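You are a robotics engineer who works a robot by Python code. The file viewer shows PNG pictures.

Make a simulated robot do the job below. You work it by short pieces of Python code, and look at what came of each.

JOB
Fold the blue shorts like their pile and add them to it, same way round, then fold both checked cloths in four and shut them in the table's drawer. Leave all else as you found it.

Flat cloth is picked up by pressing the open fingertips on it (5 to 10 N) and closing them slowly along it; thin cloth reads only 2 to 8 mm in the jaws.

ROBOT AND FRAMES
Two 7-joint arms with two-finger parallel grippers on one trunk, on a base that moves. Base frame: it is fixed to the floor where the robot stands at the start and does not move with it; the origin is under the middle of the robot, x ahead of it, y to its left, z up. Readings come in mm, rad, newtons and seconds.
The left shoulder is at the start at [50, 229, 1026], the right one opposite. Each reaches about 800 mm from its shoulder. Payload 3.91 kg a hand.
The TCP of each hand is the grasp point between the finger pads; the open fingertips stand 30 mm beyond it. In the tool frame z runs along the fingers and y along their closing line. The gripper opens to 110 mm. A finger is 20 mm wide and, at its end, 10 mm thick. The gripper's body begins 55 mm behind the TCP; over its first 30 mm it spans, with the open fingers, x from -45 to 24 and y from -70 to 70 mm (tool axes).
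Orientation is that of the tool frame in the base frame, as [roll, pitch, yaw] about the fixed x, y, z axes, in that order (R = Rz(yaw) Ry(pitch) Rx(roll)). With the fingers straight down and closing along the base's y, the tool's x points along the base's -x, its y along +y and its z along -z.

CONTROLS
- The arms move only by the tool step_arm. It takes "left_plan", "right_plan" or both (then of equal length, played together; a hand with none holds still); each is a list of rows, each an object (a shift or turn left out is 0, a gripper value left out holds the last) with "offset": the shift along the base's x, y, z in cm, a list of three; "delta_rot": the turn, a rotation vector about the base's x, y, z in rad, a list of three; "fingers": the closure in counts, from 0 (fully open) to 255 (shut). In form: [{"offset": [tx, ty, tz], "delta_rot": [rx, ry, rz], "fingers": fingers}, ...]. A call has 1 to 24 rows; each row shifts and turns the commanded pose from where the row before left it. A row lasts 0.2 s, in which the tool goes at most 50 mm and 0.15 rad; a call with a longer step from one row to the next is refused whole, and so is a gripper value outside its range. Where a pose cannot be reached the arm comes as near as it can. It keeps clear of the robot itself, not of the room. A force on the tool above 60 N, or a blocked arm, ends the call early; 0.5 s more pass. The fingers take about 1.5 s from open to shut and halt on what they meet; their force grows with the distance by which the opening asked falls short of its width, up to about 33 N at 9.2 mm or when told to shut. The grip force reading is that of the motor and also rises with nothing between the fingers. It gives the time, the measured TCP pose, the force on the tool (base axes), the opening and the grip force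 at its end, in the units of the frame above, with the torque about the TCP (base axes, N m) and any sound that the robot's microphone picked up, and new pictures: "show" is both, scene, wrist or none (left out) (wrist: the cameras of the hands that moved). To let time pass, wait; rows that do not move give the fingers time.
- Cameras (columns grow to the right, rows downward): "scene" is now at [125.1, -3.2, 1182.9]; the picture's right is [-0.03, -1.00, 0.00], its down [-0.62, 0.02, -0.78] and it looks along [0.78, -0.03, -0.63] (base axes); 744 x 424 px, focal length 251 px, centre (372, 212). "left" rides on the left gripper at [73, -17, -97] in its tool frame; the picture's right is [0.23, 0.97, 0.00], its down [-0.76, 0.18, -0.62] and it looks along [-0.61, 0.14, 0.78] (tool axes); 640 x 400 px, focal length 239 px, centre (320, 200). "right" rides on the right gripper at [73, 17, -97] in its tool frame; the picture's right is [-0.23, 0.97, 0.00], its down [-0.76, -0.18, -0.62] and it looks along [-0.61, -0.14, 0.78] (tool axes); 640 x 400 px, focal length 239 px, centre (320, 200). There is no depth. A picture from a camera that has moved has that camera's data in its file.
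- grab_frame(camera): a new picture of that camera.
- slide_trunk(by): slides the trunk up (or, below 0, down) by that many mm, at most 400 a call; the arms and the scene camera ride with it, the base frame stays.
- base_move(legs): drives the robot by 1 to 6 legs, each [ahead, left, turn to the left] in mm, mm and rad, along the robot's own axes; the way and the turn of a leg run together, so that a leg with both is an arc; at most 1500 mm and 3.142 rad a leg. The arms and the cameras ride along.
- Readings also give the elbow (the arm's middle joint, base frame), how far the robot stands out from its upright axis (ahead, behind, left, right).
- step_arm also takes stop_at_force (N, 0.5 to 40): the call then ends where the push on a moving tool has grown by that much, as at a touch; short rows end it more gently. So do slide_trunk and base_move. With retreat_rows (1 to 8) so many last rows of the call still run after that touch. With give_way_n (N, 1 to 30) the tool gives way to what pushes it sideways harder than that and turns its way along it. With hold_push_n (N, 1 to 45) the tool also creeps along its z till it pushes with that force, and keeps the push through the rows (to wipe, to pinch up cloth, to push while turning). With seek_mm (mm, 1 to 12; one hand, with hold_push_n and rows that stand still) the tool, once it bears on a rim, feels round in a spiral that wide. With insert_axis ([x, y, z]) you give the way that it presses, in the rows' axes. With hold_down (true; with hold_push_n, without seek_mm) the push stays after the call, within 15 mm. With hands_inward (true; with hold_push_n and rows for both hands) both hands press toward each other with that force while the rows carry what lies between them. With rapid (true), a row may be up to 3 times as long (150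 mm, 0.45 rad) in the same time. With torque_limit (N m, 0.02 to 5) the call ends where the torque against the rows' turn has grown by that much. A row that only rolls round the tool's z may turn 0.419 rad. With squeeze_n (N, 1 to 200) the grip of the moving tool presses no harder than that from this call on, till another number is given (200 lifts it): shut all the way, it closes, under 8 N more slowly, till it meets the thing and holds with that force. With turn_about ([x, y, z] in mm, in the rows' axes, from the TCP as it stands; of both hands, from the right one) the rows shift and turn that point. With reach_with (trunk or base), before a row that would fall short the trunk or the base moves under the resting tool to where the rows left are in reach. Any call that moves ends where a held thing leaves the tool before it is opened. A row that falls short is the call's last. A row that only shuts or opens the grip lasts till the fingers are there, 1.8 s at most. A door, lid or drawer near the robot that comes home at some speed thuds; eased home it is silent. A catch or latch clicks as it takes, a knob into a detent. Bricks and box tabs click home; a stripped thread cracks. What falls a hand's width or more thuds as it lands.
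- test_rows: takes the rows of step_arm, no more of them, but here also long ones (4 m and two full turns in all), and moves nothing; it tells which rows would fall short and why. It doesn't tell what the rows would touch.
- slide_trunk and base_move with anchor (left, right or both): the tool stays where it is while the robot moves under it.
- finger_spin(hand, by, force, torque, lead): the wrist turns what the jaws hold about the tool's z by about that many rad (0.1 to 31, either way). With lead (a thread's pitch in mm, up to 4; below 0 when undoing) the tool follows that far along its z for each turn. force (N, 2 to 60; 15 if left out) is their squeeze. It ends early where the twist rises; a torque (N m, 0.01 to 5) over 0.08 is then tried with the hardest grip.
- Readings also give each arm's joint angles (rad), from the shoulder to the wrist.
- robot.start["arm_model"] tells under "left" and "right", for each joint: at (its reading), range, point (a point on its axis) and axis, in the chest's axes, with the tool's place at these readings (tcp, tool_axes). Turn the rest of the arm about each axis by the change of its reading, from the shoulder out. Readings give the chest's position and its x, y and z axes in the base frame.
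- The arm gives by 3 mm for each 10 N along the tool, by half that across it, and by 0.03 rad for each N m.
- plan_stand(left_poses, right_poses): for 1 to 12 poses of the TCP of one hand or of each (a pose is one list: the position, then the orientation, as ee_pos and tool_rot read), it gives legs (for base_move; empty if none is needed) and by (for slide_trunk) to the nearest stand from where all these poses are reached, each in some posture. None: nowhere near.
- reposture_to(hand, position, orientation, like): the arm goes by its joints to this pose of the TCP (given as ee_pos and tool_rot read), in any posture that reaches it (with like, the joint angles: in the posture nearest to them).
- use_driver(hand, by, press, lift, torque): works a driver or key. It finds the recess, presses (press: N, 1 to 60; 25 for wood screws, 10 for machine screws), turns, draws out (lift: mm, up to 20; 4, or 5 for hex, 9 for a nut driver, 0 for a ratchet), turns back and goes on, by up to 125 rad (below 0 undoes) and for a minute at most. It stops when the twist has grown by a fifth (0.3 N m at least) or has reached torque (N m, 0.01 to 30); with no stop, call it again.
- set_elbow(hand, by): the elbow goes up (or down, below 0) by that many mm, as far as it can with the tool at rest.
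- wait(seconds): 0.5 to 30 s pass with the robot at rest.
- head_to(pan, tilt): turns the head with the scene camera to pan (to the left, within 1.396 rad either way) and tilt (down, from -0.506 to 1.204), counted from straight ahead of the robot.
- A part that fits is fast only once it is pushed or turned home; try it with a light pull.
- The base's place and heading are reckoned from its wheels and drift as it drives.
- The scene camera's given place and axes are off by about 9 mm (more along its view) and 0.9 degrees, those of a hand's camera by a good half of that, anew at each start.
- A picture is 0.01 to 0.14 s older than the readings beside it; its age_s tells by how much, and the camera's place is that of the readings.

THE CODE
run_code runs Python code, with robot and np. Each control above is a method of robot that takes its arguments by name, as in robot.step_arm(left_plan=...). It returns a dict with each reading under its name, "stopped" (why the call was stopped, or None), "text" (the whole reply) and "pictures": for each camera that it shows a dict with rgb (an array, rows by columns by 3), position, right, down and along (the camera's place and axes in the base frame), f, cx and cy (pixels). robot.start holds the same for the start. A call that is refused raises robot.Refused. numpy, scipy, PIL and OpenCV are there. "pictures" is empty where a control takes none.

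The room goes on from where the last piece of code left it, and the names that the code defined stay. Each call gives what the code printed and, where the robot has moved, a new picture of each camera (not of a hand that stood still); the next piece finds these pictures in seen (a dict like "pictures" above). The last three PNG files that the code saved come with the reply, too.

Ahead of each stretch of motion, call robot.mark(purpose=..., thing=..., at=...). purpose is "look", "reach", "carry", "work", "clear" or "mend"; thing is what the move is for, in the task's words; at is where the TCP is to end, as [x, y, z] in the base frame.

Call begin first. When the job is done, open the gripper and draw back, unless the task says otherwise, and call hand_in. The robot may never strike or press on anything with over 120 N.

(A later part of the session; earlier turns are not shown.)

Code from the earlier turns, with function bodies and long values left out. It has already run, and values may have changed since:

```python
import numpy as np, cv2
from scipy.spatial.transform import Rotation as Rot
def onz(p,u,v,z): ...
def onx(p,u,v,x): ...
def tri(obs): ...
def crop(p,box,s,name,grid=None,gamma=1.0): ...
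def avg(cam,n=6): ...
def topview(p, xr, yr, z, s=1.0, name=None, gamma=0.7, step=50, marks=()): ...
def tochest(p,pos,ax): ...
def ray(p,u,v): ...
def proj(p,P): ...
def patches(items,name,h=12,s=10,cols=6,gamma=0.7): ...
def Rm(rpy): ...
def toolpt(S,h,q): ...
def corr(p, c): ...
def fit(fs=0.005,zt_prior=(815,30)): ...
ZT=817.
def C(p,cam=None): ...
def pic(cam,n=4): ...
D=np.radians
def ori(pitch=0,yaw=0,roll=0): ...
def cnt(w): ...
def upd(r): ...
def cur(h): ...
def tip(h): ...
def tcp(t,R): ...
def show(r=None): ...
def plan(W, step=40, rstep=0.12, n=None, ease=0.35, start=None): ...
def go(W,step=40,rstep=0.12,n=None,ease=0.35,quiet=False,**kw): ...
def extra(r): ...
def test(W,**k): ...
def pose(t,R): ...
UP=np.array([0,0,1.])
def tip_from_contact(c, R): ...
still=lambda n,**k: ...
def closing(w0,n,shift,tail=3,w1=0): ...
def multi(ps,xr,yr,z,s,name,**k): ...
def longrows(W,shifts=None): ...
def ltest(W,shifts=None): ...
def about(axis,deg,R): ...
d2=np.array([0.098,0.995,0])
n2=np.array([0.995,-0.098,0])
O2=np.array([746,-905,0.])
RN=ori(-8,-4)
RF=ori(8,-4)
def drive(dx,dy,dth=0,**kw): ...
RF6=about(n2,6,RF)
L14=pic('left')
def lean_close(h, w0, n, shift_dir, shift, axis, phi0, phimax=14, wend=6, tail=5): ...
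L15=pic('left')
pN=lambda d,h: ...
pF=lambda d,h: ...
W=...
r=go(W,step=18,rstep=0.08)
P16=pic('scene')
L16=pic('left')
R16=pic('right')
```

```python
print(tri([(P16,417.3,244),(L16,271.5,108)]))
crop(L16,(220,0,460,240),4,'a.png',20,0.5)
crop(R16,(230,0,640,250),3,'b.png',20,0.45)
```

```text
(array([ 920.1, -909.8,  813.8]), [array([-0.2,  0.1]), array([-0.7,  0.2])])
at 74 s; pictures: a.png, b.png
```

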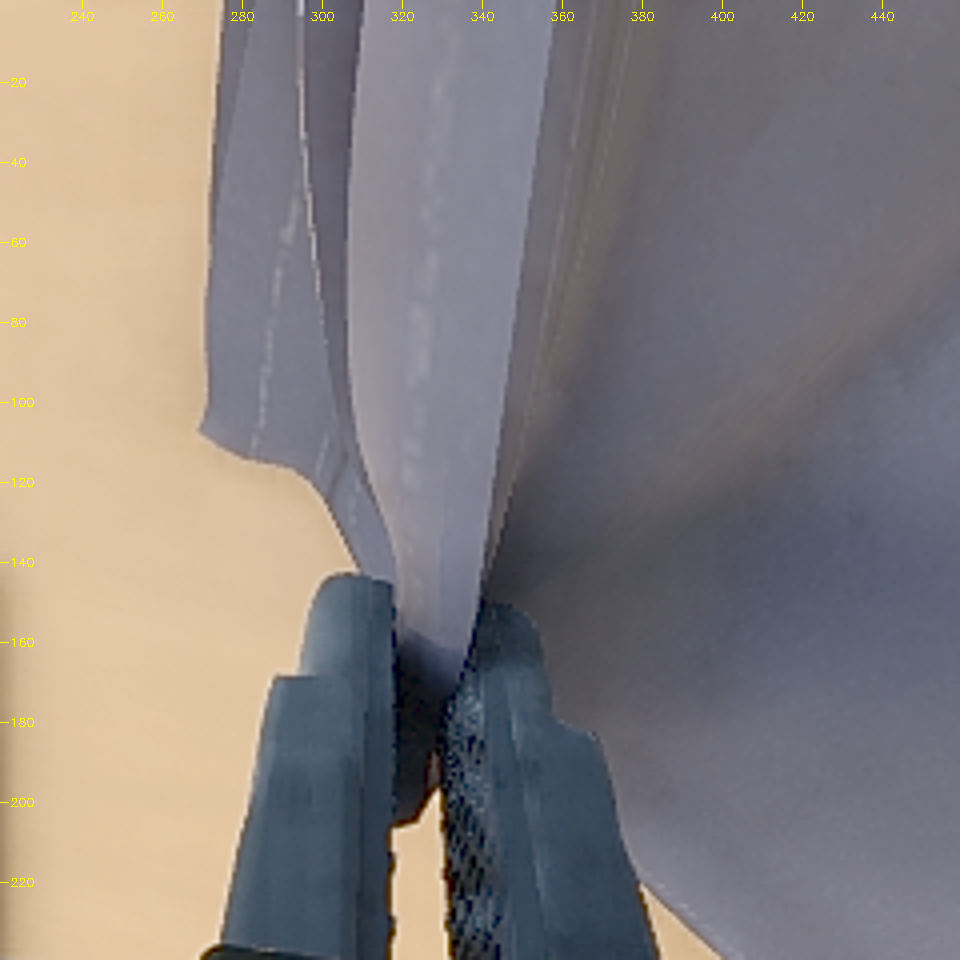

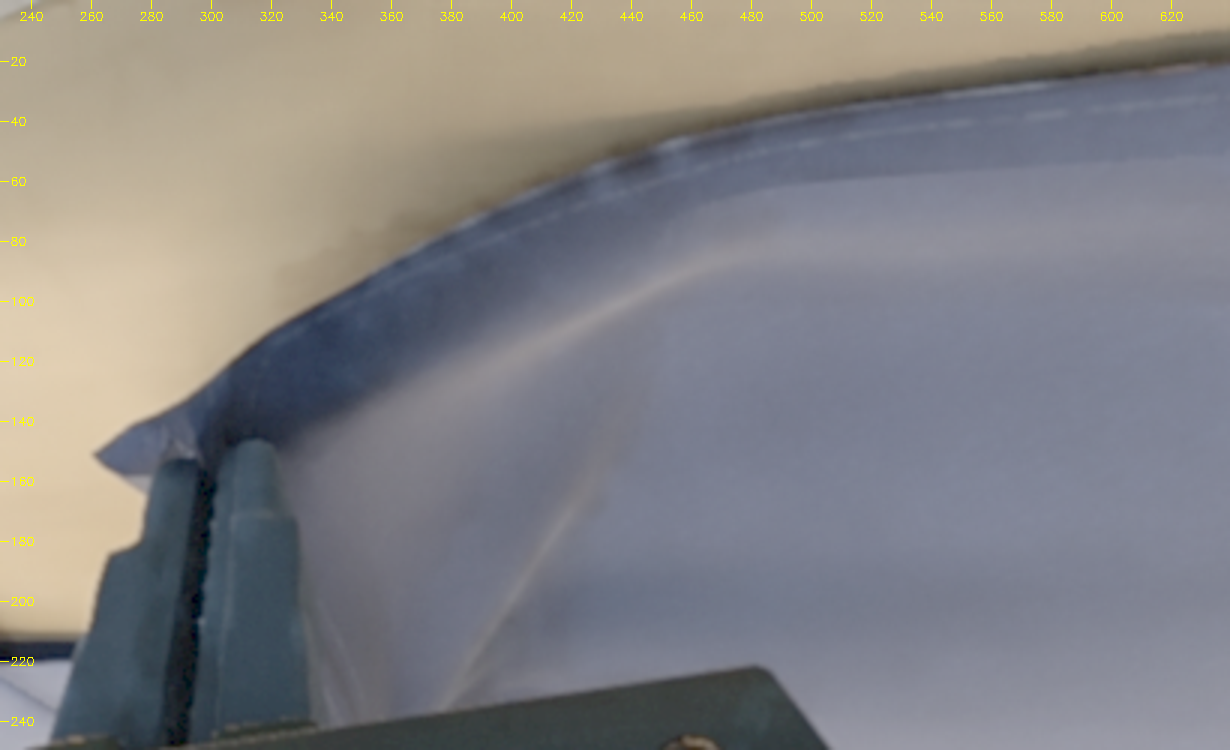

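```python
r=drive(d2[0]*378,d2[1]*378)
P17=pic('scene');L17=pic('left');R17=pic('right')
topview(P17,(650,1200),(-900,-250),825,2,'a.png',gamma=0.5)
```

```text
t 78.2 stop None base [476.3, -424.7, -0.011] chest [479.7, -424.3, 1154.6]
  left tip [ 963.9 -453.5  918.1] roll,pitch,yaw [-17.9   8.4  -6.3] F [-1.1, -0.6, 0.2] w 9.2 g 28.5 elb [836.9, -139.0, 1144.1]
  right tip [ 813.8 -459.8  918.9] roll,pitch,yaw [-18.   -6.8  -1.6] F [2.2, 0.0, 0.1] w 2.8 g 33.4 elb [833.0, -680.0, 1200.9]
at 78 s; pictures: scene, right, left, a.png
```

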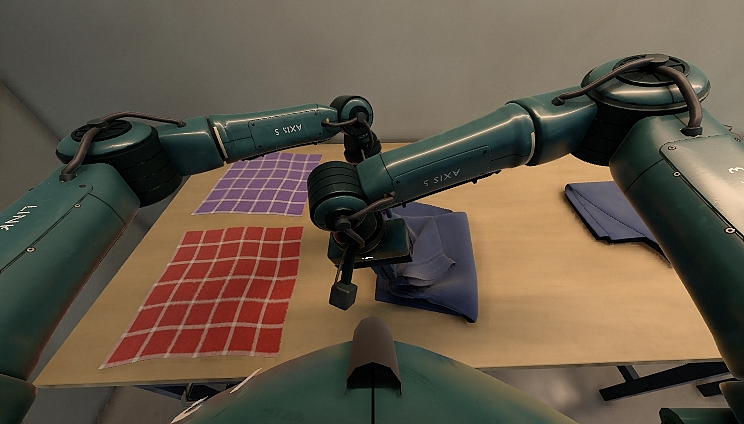

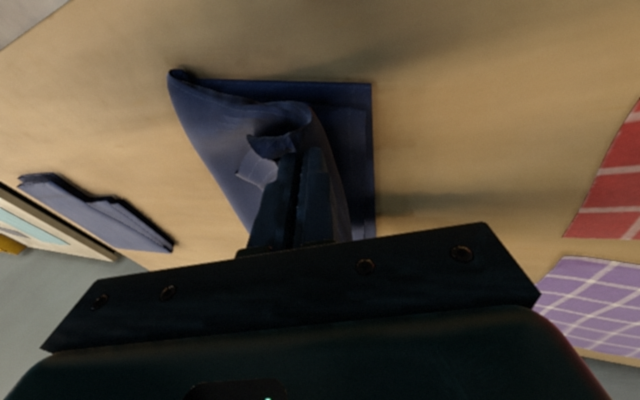

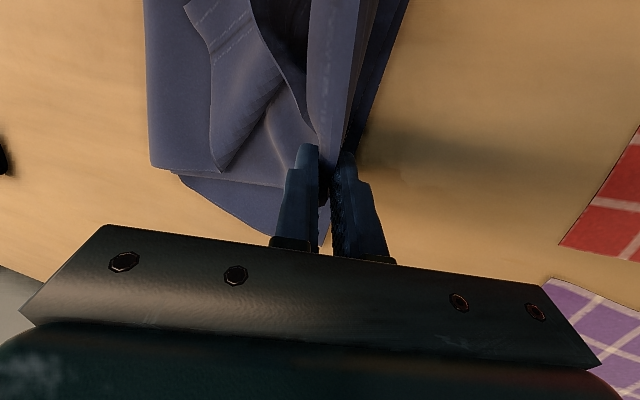

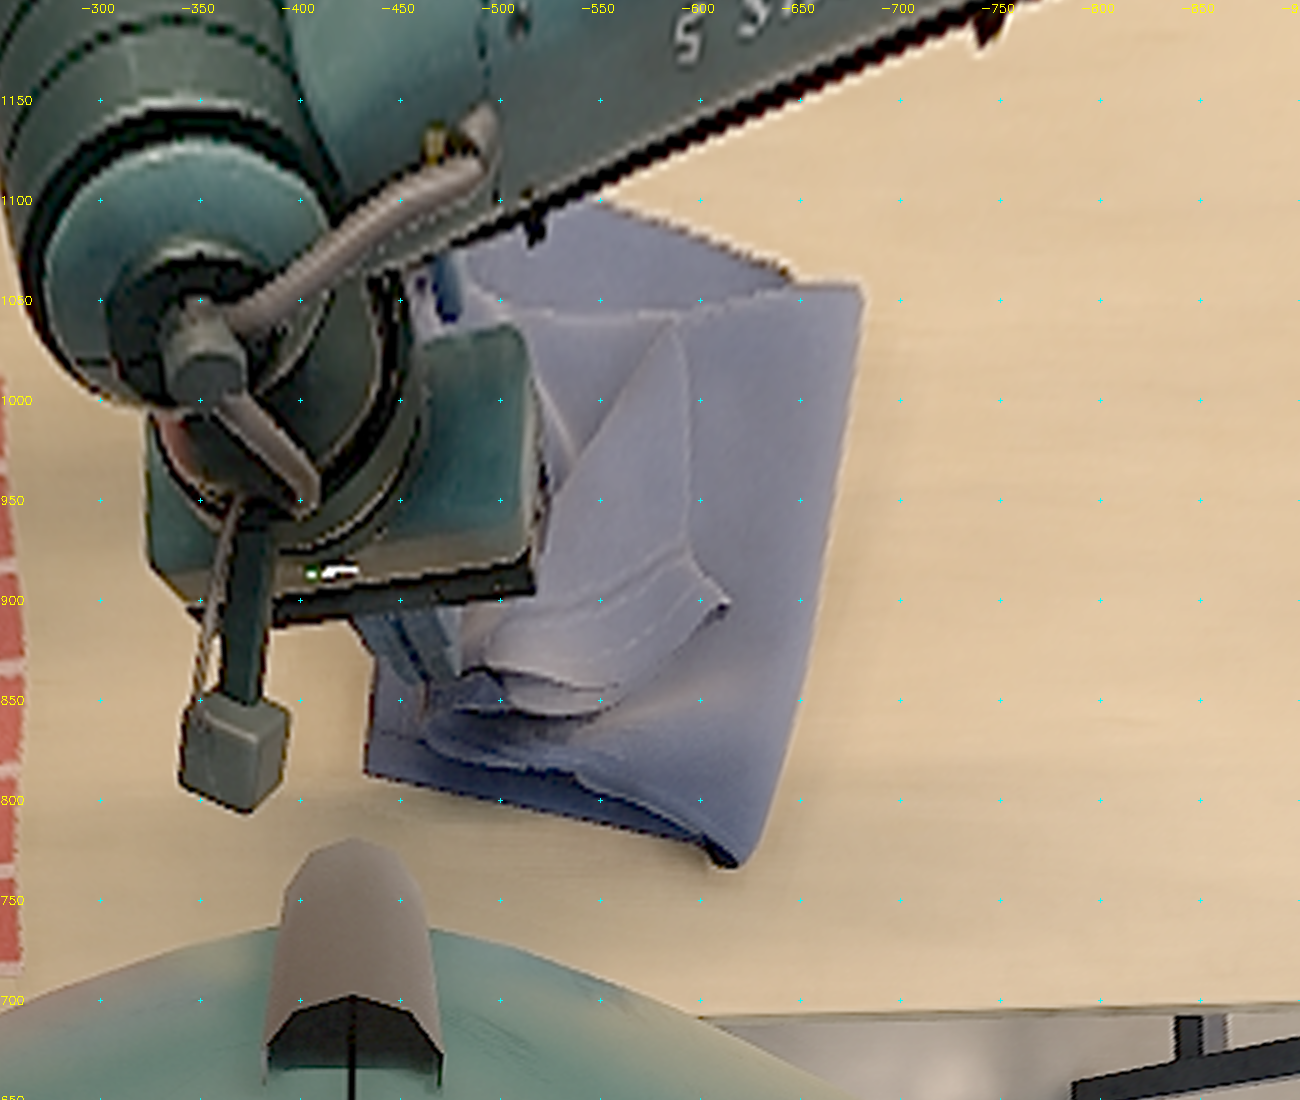

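```python
pN=lambda d,h:O2+d2*d+n2*23+UP*(ZT+h); pF=lambda d,h:O2+d2*(d+6)+n2*169+UP*(ZT+h)
W={'right':[(pN(484,68),about(n2,-35,RN)),(pN(500,27),about(n2,-46,RN))],'left':[(pF(484,68),about(n2,-35,RF)),(pF(494,27),about(n2,-46,RF))]}
if ltest(W):
    r=go(W,step=18,rstep=0.08)
    P18=pic('scene');L18=pic('left');R18=pic('right')
    topview(P18,(650,1200),(-800,-250),830,2,'a.png',gamma=0.5)
```

```text
every row is in reach
t 80.9 stop None base [476.2, -425.1, -0.011] chest [479.4, -425.4, 1153.7]
  left tip [ 962.6 -424.6  844.8] roll,pitch,yaw [-46.    6.4 -10.4] F [0.6, -0.2, 1.2] w 9.2 g 28.0 elb [793.0, -66.9, 1045.8]
  right tip [ 817.2 -411.3  844.4] roll,pitch,yaw [-46.1  -4.6   1.1] F [0.7, -0.5, 0.8] w 2.8 g 32.6 elb [805.0, -518.9, 1134.8]
   > left joints allow a turn about the tool's z of: [0.349, -6.283]
   > right joints allow a turn about the tool's z of: [4.363, -1.396]
at 81 s; pictures: scene, right, left, a.png
```

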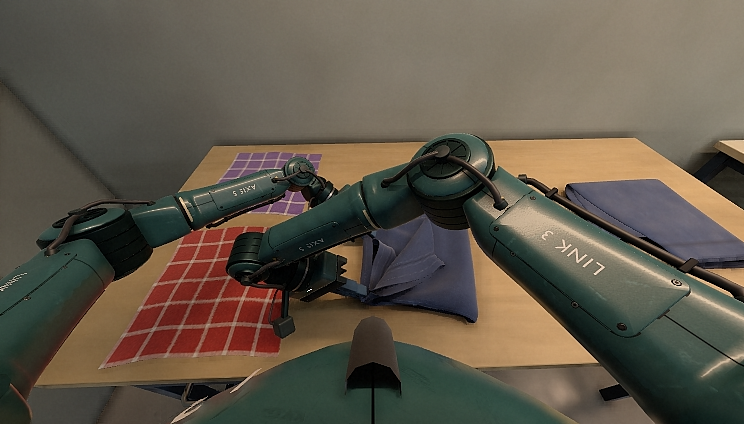

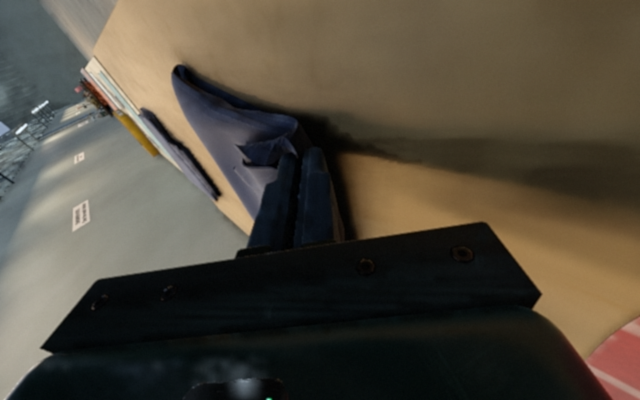

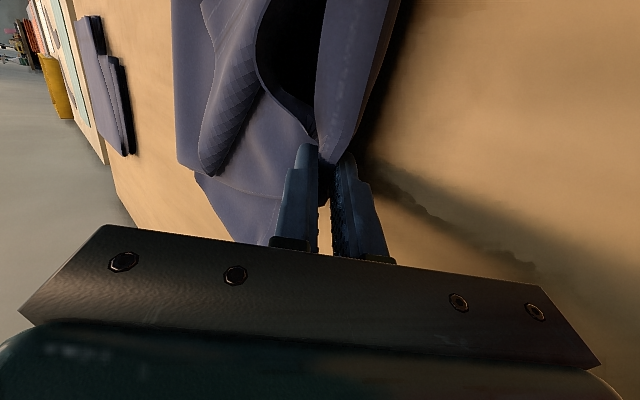

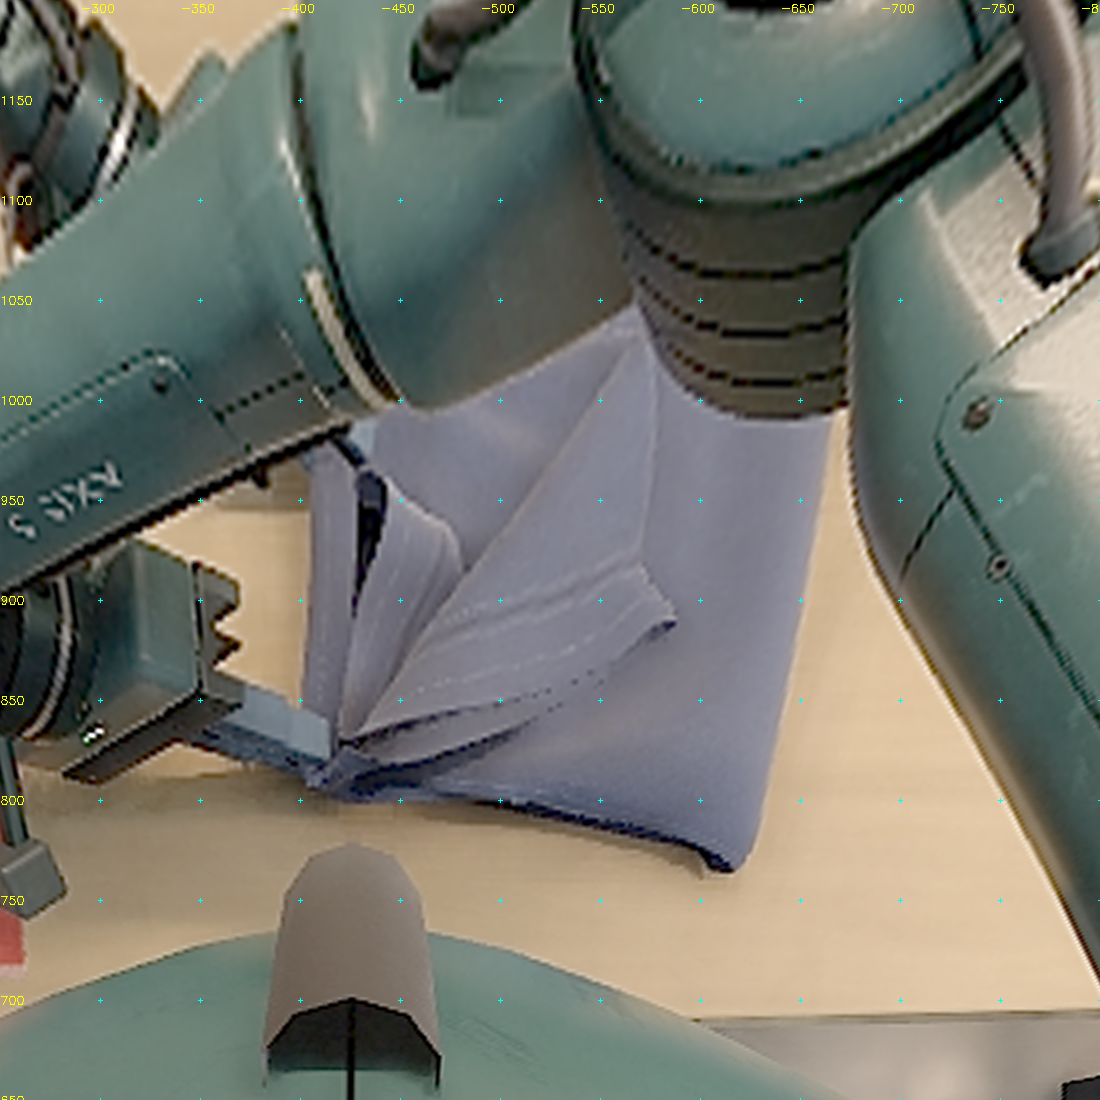

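```python
robot.mark(purpose="clear",thing="blue shorts",at=[950,-380,960])
r=upd(robot.step_arm(left_plan=[dict(offset=[0,.1,.15],fingers=cnt(w)) for w in(20,32,40)],right_plan=[dict(offset=[0,.1,.15],fingers=cnt(w)) for w in(14,26,36)]))
W={'right':[([820,-385,880],about(n2,-38,RN),40),([815,-470,950],ori(-4,-4,-12),40),([790,-640,960],ori(0,-4),40)],
   'left':[([965,-395,880],about(n2,-38,RF),45),([965,-385,920],ori(5,-4,-18),70),([950,-400,935],ori(5,-4),100)]}
if ltest(W):
    r=go(W,step=35)
    P19=pic('scene');L19=pic('left');R19=pic('right')
    topview(P19,(720,1150),(-750,-300),832,2.5,'a.png',gamma=0.5)
    topview(L19,(720,1150),(-750,-300),832,2.5,'b.png',gamma=0.5)
    topview(R19,(720,1150),(-750,-300),832,2.5,'c.png',gamma=0.5)
```

```text
every row is in reach
t 85.3 stop None base [476.3, -425.1, -0.011] chest [479.4, -425.2, 1154.4]
  left tip [ 950.  -399.5  934.8] roll,pitch,yaw [-0.2  4.9 -4.1] F [0.5, 0.1, 0.7] w 100.3 g 0.1 elb [835.0, -131.7, 1177.0]
  right tip [ 790.1 -639.9  959.6] roll,pitch,yaw [ 0.1 -0.2 -3.7] F [0.1, 0.1, -0.2] w 40.2 g 0.1 elb [681.9, -920.9, 1196.1]
   > left joints allow a turn about the tool's z of: [0.873, -5.411]
   > right joints allow a turn about the tool's z of: [4.712, -1.222]
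at 85 s; pictures: scene, right, left, a.png, b.png, c.png
```

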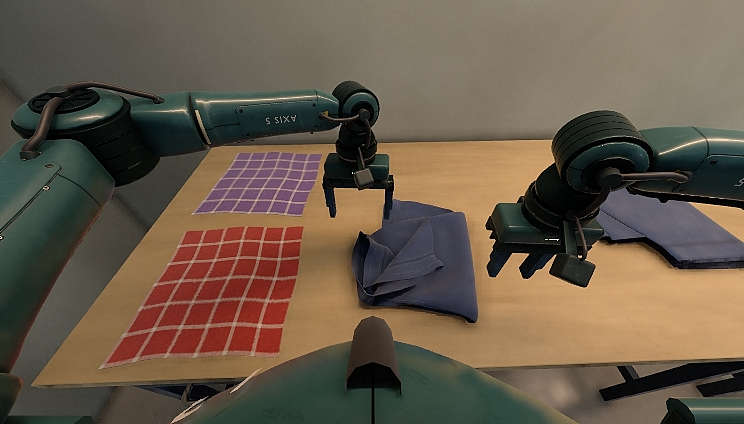

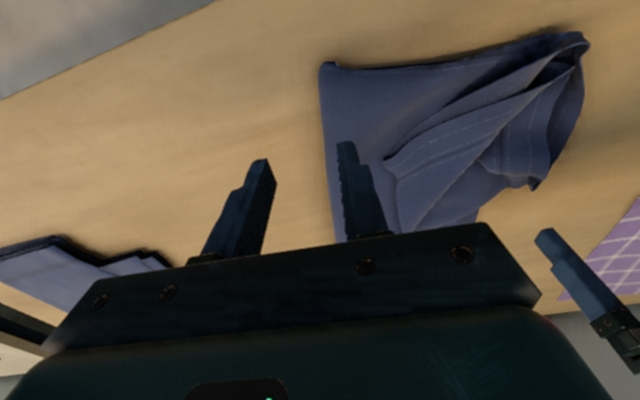

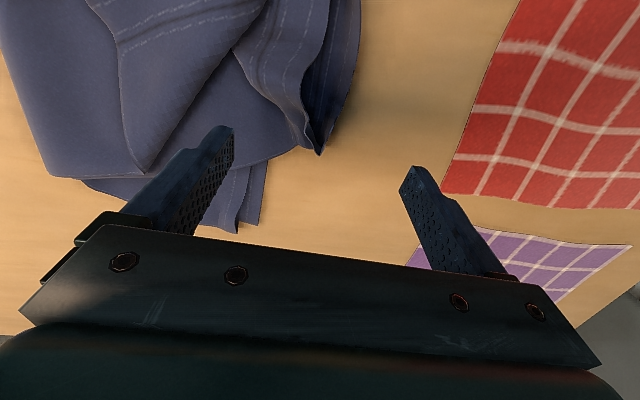

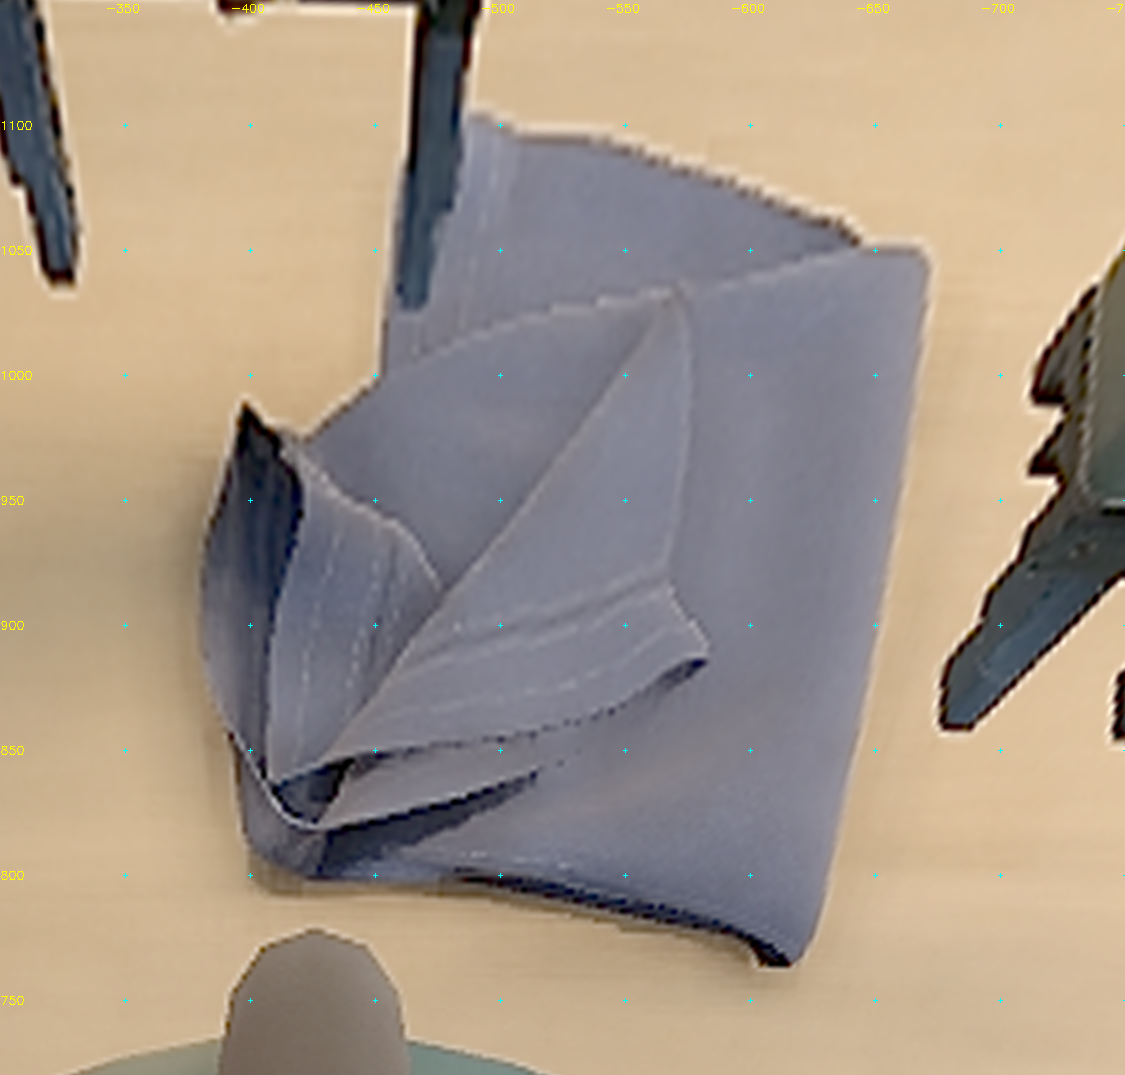

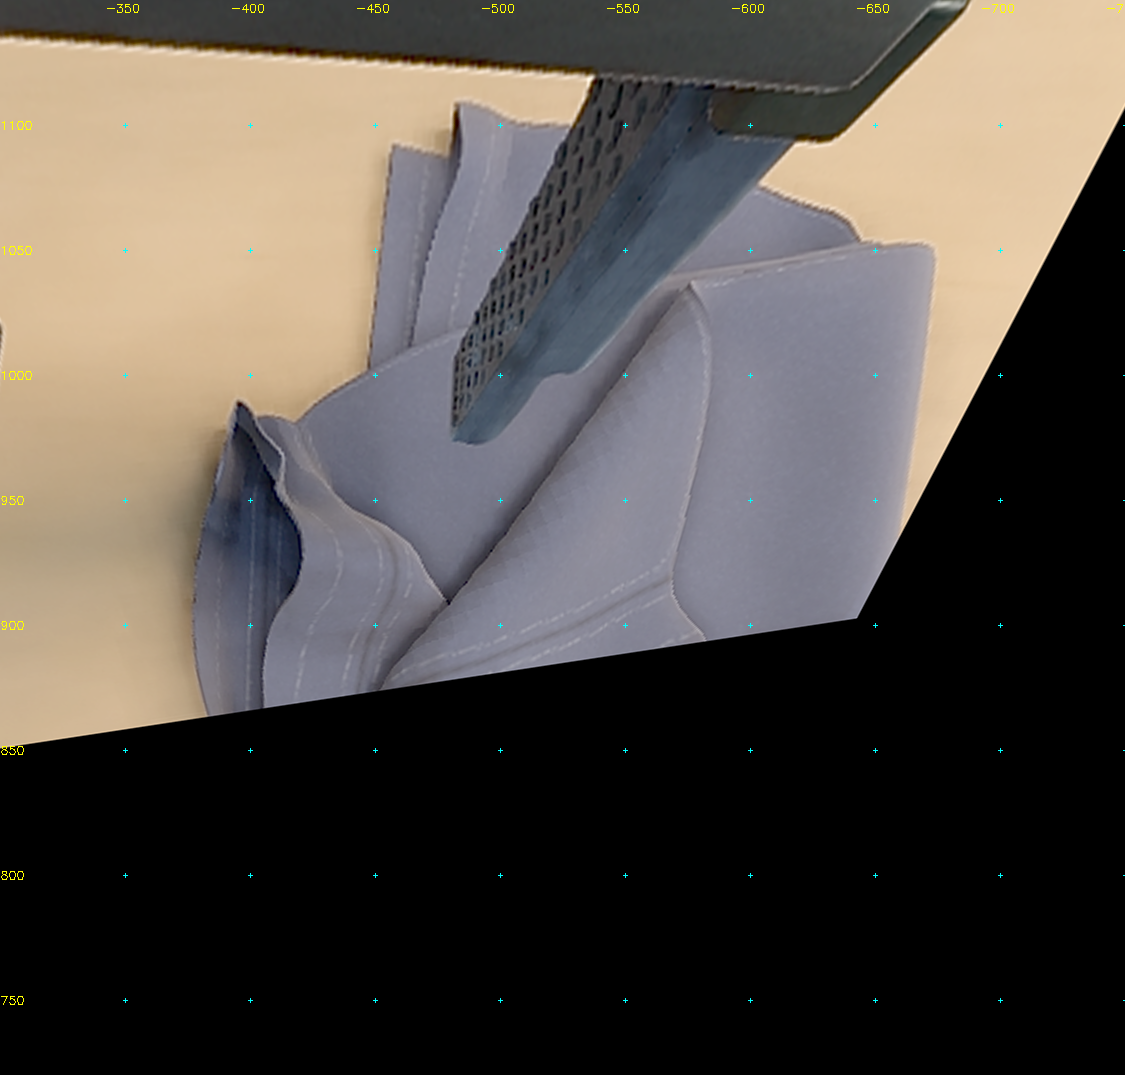

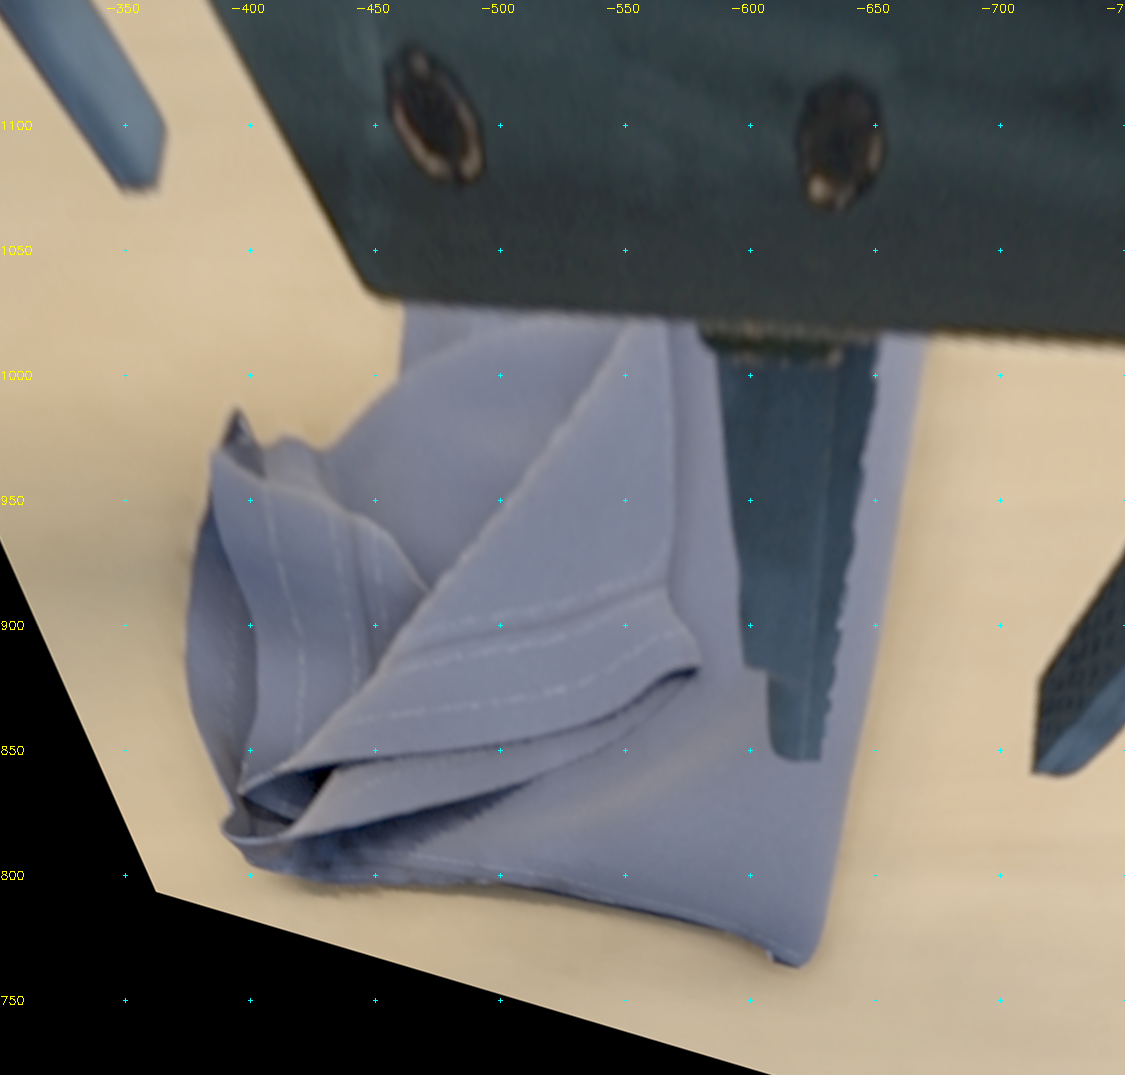

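```python
def tv(p,x,y,z): # pixel of a point read off a top view made at height z
    u=proj(p,[x,y,z]); return (p,u[0],u[1])
def tr(name,*o):
    X,e=tri([tv(p,x,y,832) for p,x,y in o]); print(name,X,np.round(np.abs(e).max(),1)); return X
tr('inner far corner',(P19,990,-398),(L19,990,-395),(R19,987,-395))
tr('outer corner',(P19,888,-583),(L19,894,-583),(R19,882,-580))
tr('outer wb seam',(P19,917,-567),(L19,918,-569),(R19,914,-567))
tr('pleat/hinge',(P19,913,-477),(L19,909,-480),(R19,914,-470))
tr('front centre',(P19,835,-408),(R19,832,-396))
tr('hinge far',(P19,1035,-572),(L19,1037,-576))
tr('nose far',(P19,1049,-671),(L19,1052,-673))
tr('nose near',(P19,764,-615),(R19,764,-620))
tr('near corner',(P19,819,-420),(R19,815,-405))
tr('pleat elbow',(P19,940,-460),(L19,934,-463),(R19,940,-452))
tr('front edge',(P19,940,-421),(L19,932,-421),(R19,945,-390))
crop(P19,(340,195,490,330),8,'a.png',10,0.5)
crop(R19,(370,10,610,240),5,'b.png',20,0.5)
crop(L19,(60,0,380,240),4,'c.png',20,0.5)
```

```text
inner far corner [ 988.3 -396.1  833.1] 1.4
outer corner [ 890.1 -582.8  827.8] 5.9
outer wb seam [ 916.8 -567.5  831.6] 1.9
pleat/hinge [ 907.2 -476.1  841.6] 1.4
front centre [ 826.2 -408.6  847.3] 1.0
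hinge far [1032.9 -571.6  836.2] 1.1
nose far [1050.8 -671.8  831.9] 1.0
nose near [ 766.9 -619.8  821.1] 1.0
near corner [ 808.7 -420.3  851.3] 1.1
pleat elbow [ 931.2 -459.5  843.6] 1.1
front edge [ 922.2 -418.8  860.2] 6.7
at 85 s; pictures: a.png, b.png, c.png
```

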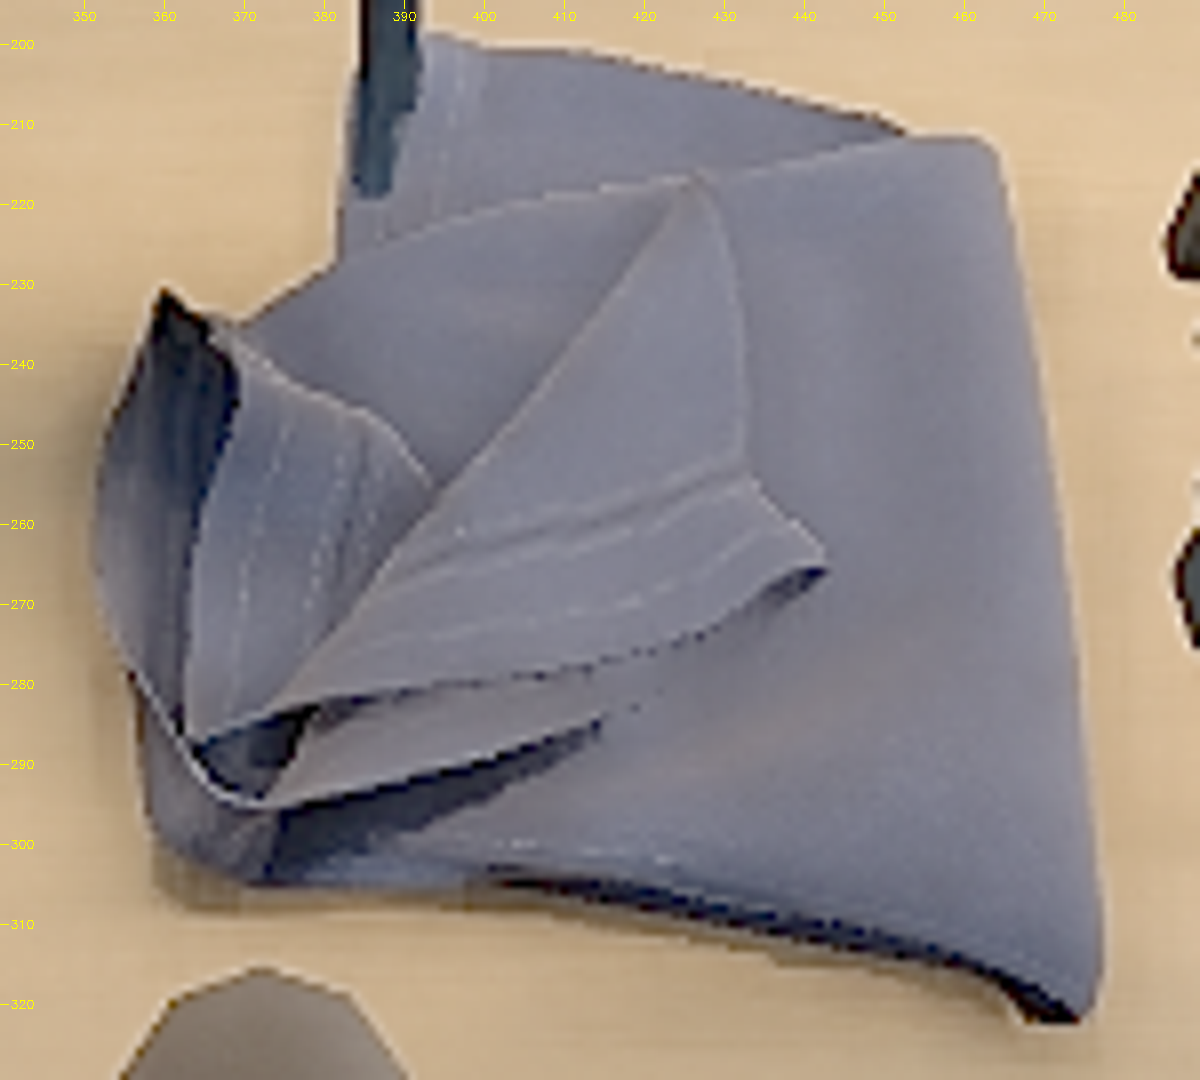

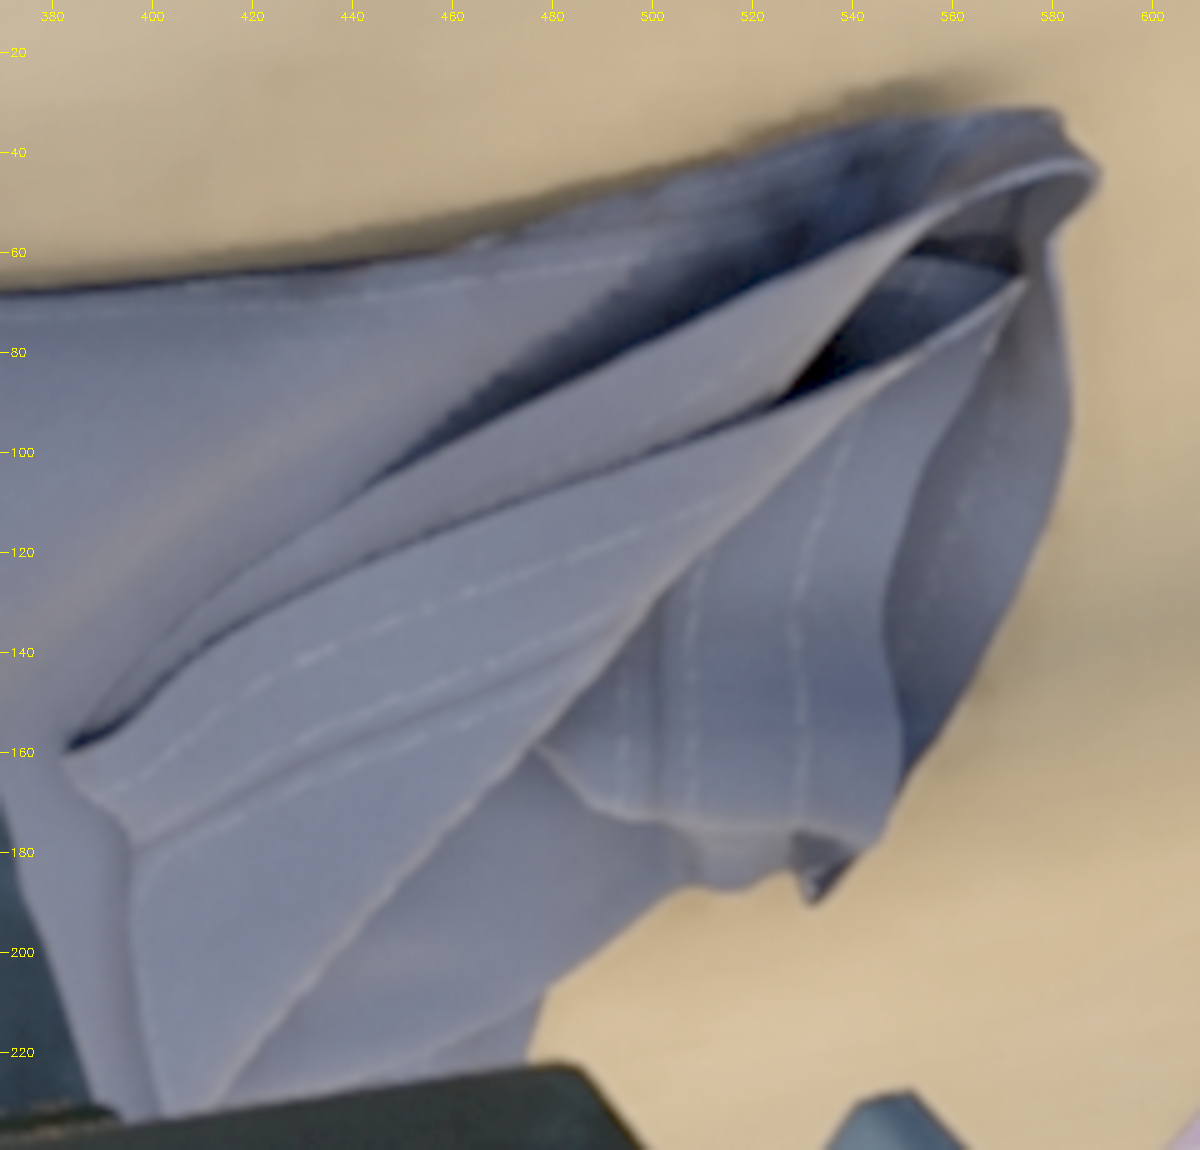

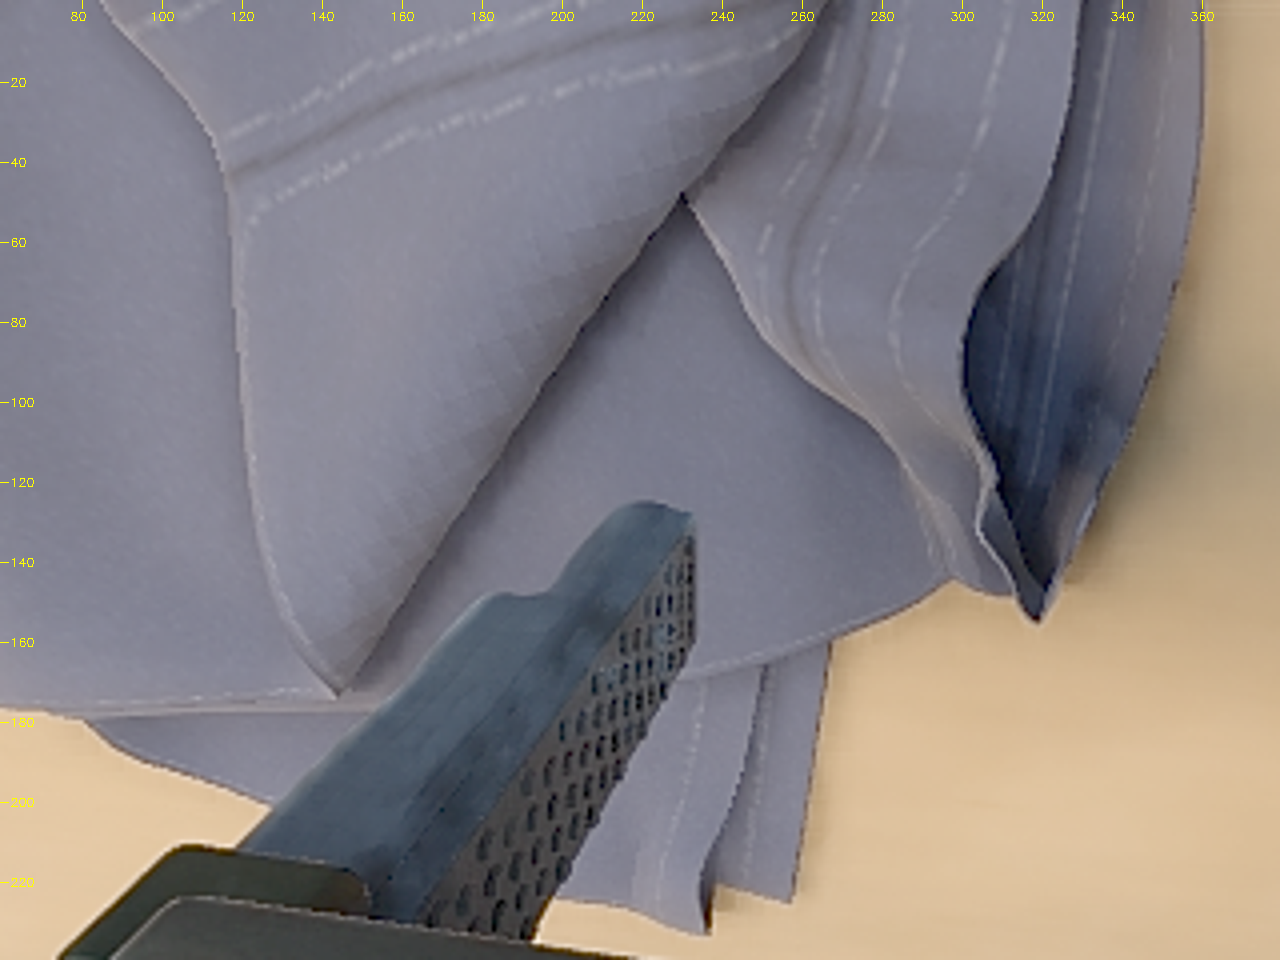

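```python
robot.mark(purpose="mend",thing="blue shorts: smooth the inner waistband",at=[938,-345,862])
Rq=ori(0,58)
Wr=[([790,-720,965],ori(0,-10),44),([790,-790,965],ori(0,-20),44),([790,-810,965],ori(0,-25),44)]
W={'left':[([955,-470,900],ori(0,40),50),([952,-498,860],Rq,38),([950,-495,839],Rq,38)],'right':Wr}
W2={'left':[([946,-450,839],Rq),([941,-400,836],Rq),([938,-350,831],Rq),([936,-335,850],Rq),([925,-400,900],ori(-8,58)),([900,-500,900],ori(-18,58))]}
if ltest({'left':W['left']+W2['left']}):
    r=go(W,step=30)
    r=go({'left':W2['left'][:3]},step=16,ease=0.2,quiet=True)
    r=go({'left':W2['left'][3:]},step=30)
    P20=pic('scene');L20=pic('left')
    topview(P20,(720,1150),(-750,-300),832,2.5,'a.png',gamma=0.5)
    topview(L20,(720,1150),(-750,-300),832,2.5,'b.png',gamma=0.5)
```

```text
every row is in reach
t 88.7 stop None base [476.2, -425.1, -0.011] chest [479.2, -425.5, 1154.7]
  left tip [ 949.4 -495.7  839.5] roll,pitch,yaw [ 0.2 -0.2 57.6] F [0.3, 0.1, 0.7] w 37.7 g 0.0 elb [840.9, -227.0, 1136.1]
  right tip [ 790.5 -809.3  964.8] roll,pitch,yaw [  0.1   0.4 -24.8] F [0.3, -0.1, 0.2] w 43.2 g 0.2 elb [535.9, -966.1, 1154.9]
   > left joints allow a turn about the tool's z of: [2.094, -3.84]
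   > right joints allow a turn about the tool's z of: [5.061, -0.873]
   > left joints allow a turn about the tool's z of: [2.094, -3.84]
t 93.7 stop None base [476.3, -425.1, -0.011] chest [479.2, -425.3, 1154.6]
  left tip [ 899.9 -500.5  899.7] roll,pitch,yaw [ -0.5 -18.4  58.4] F [0.9, 0.5, 0.4] w 37.7 g 0.0 elb [832.1, -270.9, 1189.0]
  right tip [ 790.5 -809.2  964.8] roll,pitch,yaw [  0.1   0.4 -24.8] F [0.5, -0.2, 0.3] w 43.2 g 0.0 elb [535.9, -966.1, 1154.9]
   > left joints allow a turn about the tool's z of: [2.443, -3.491]
at 94 s; pictures: scene, right, left, a.png, b.png
```

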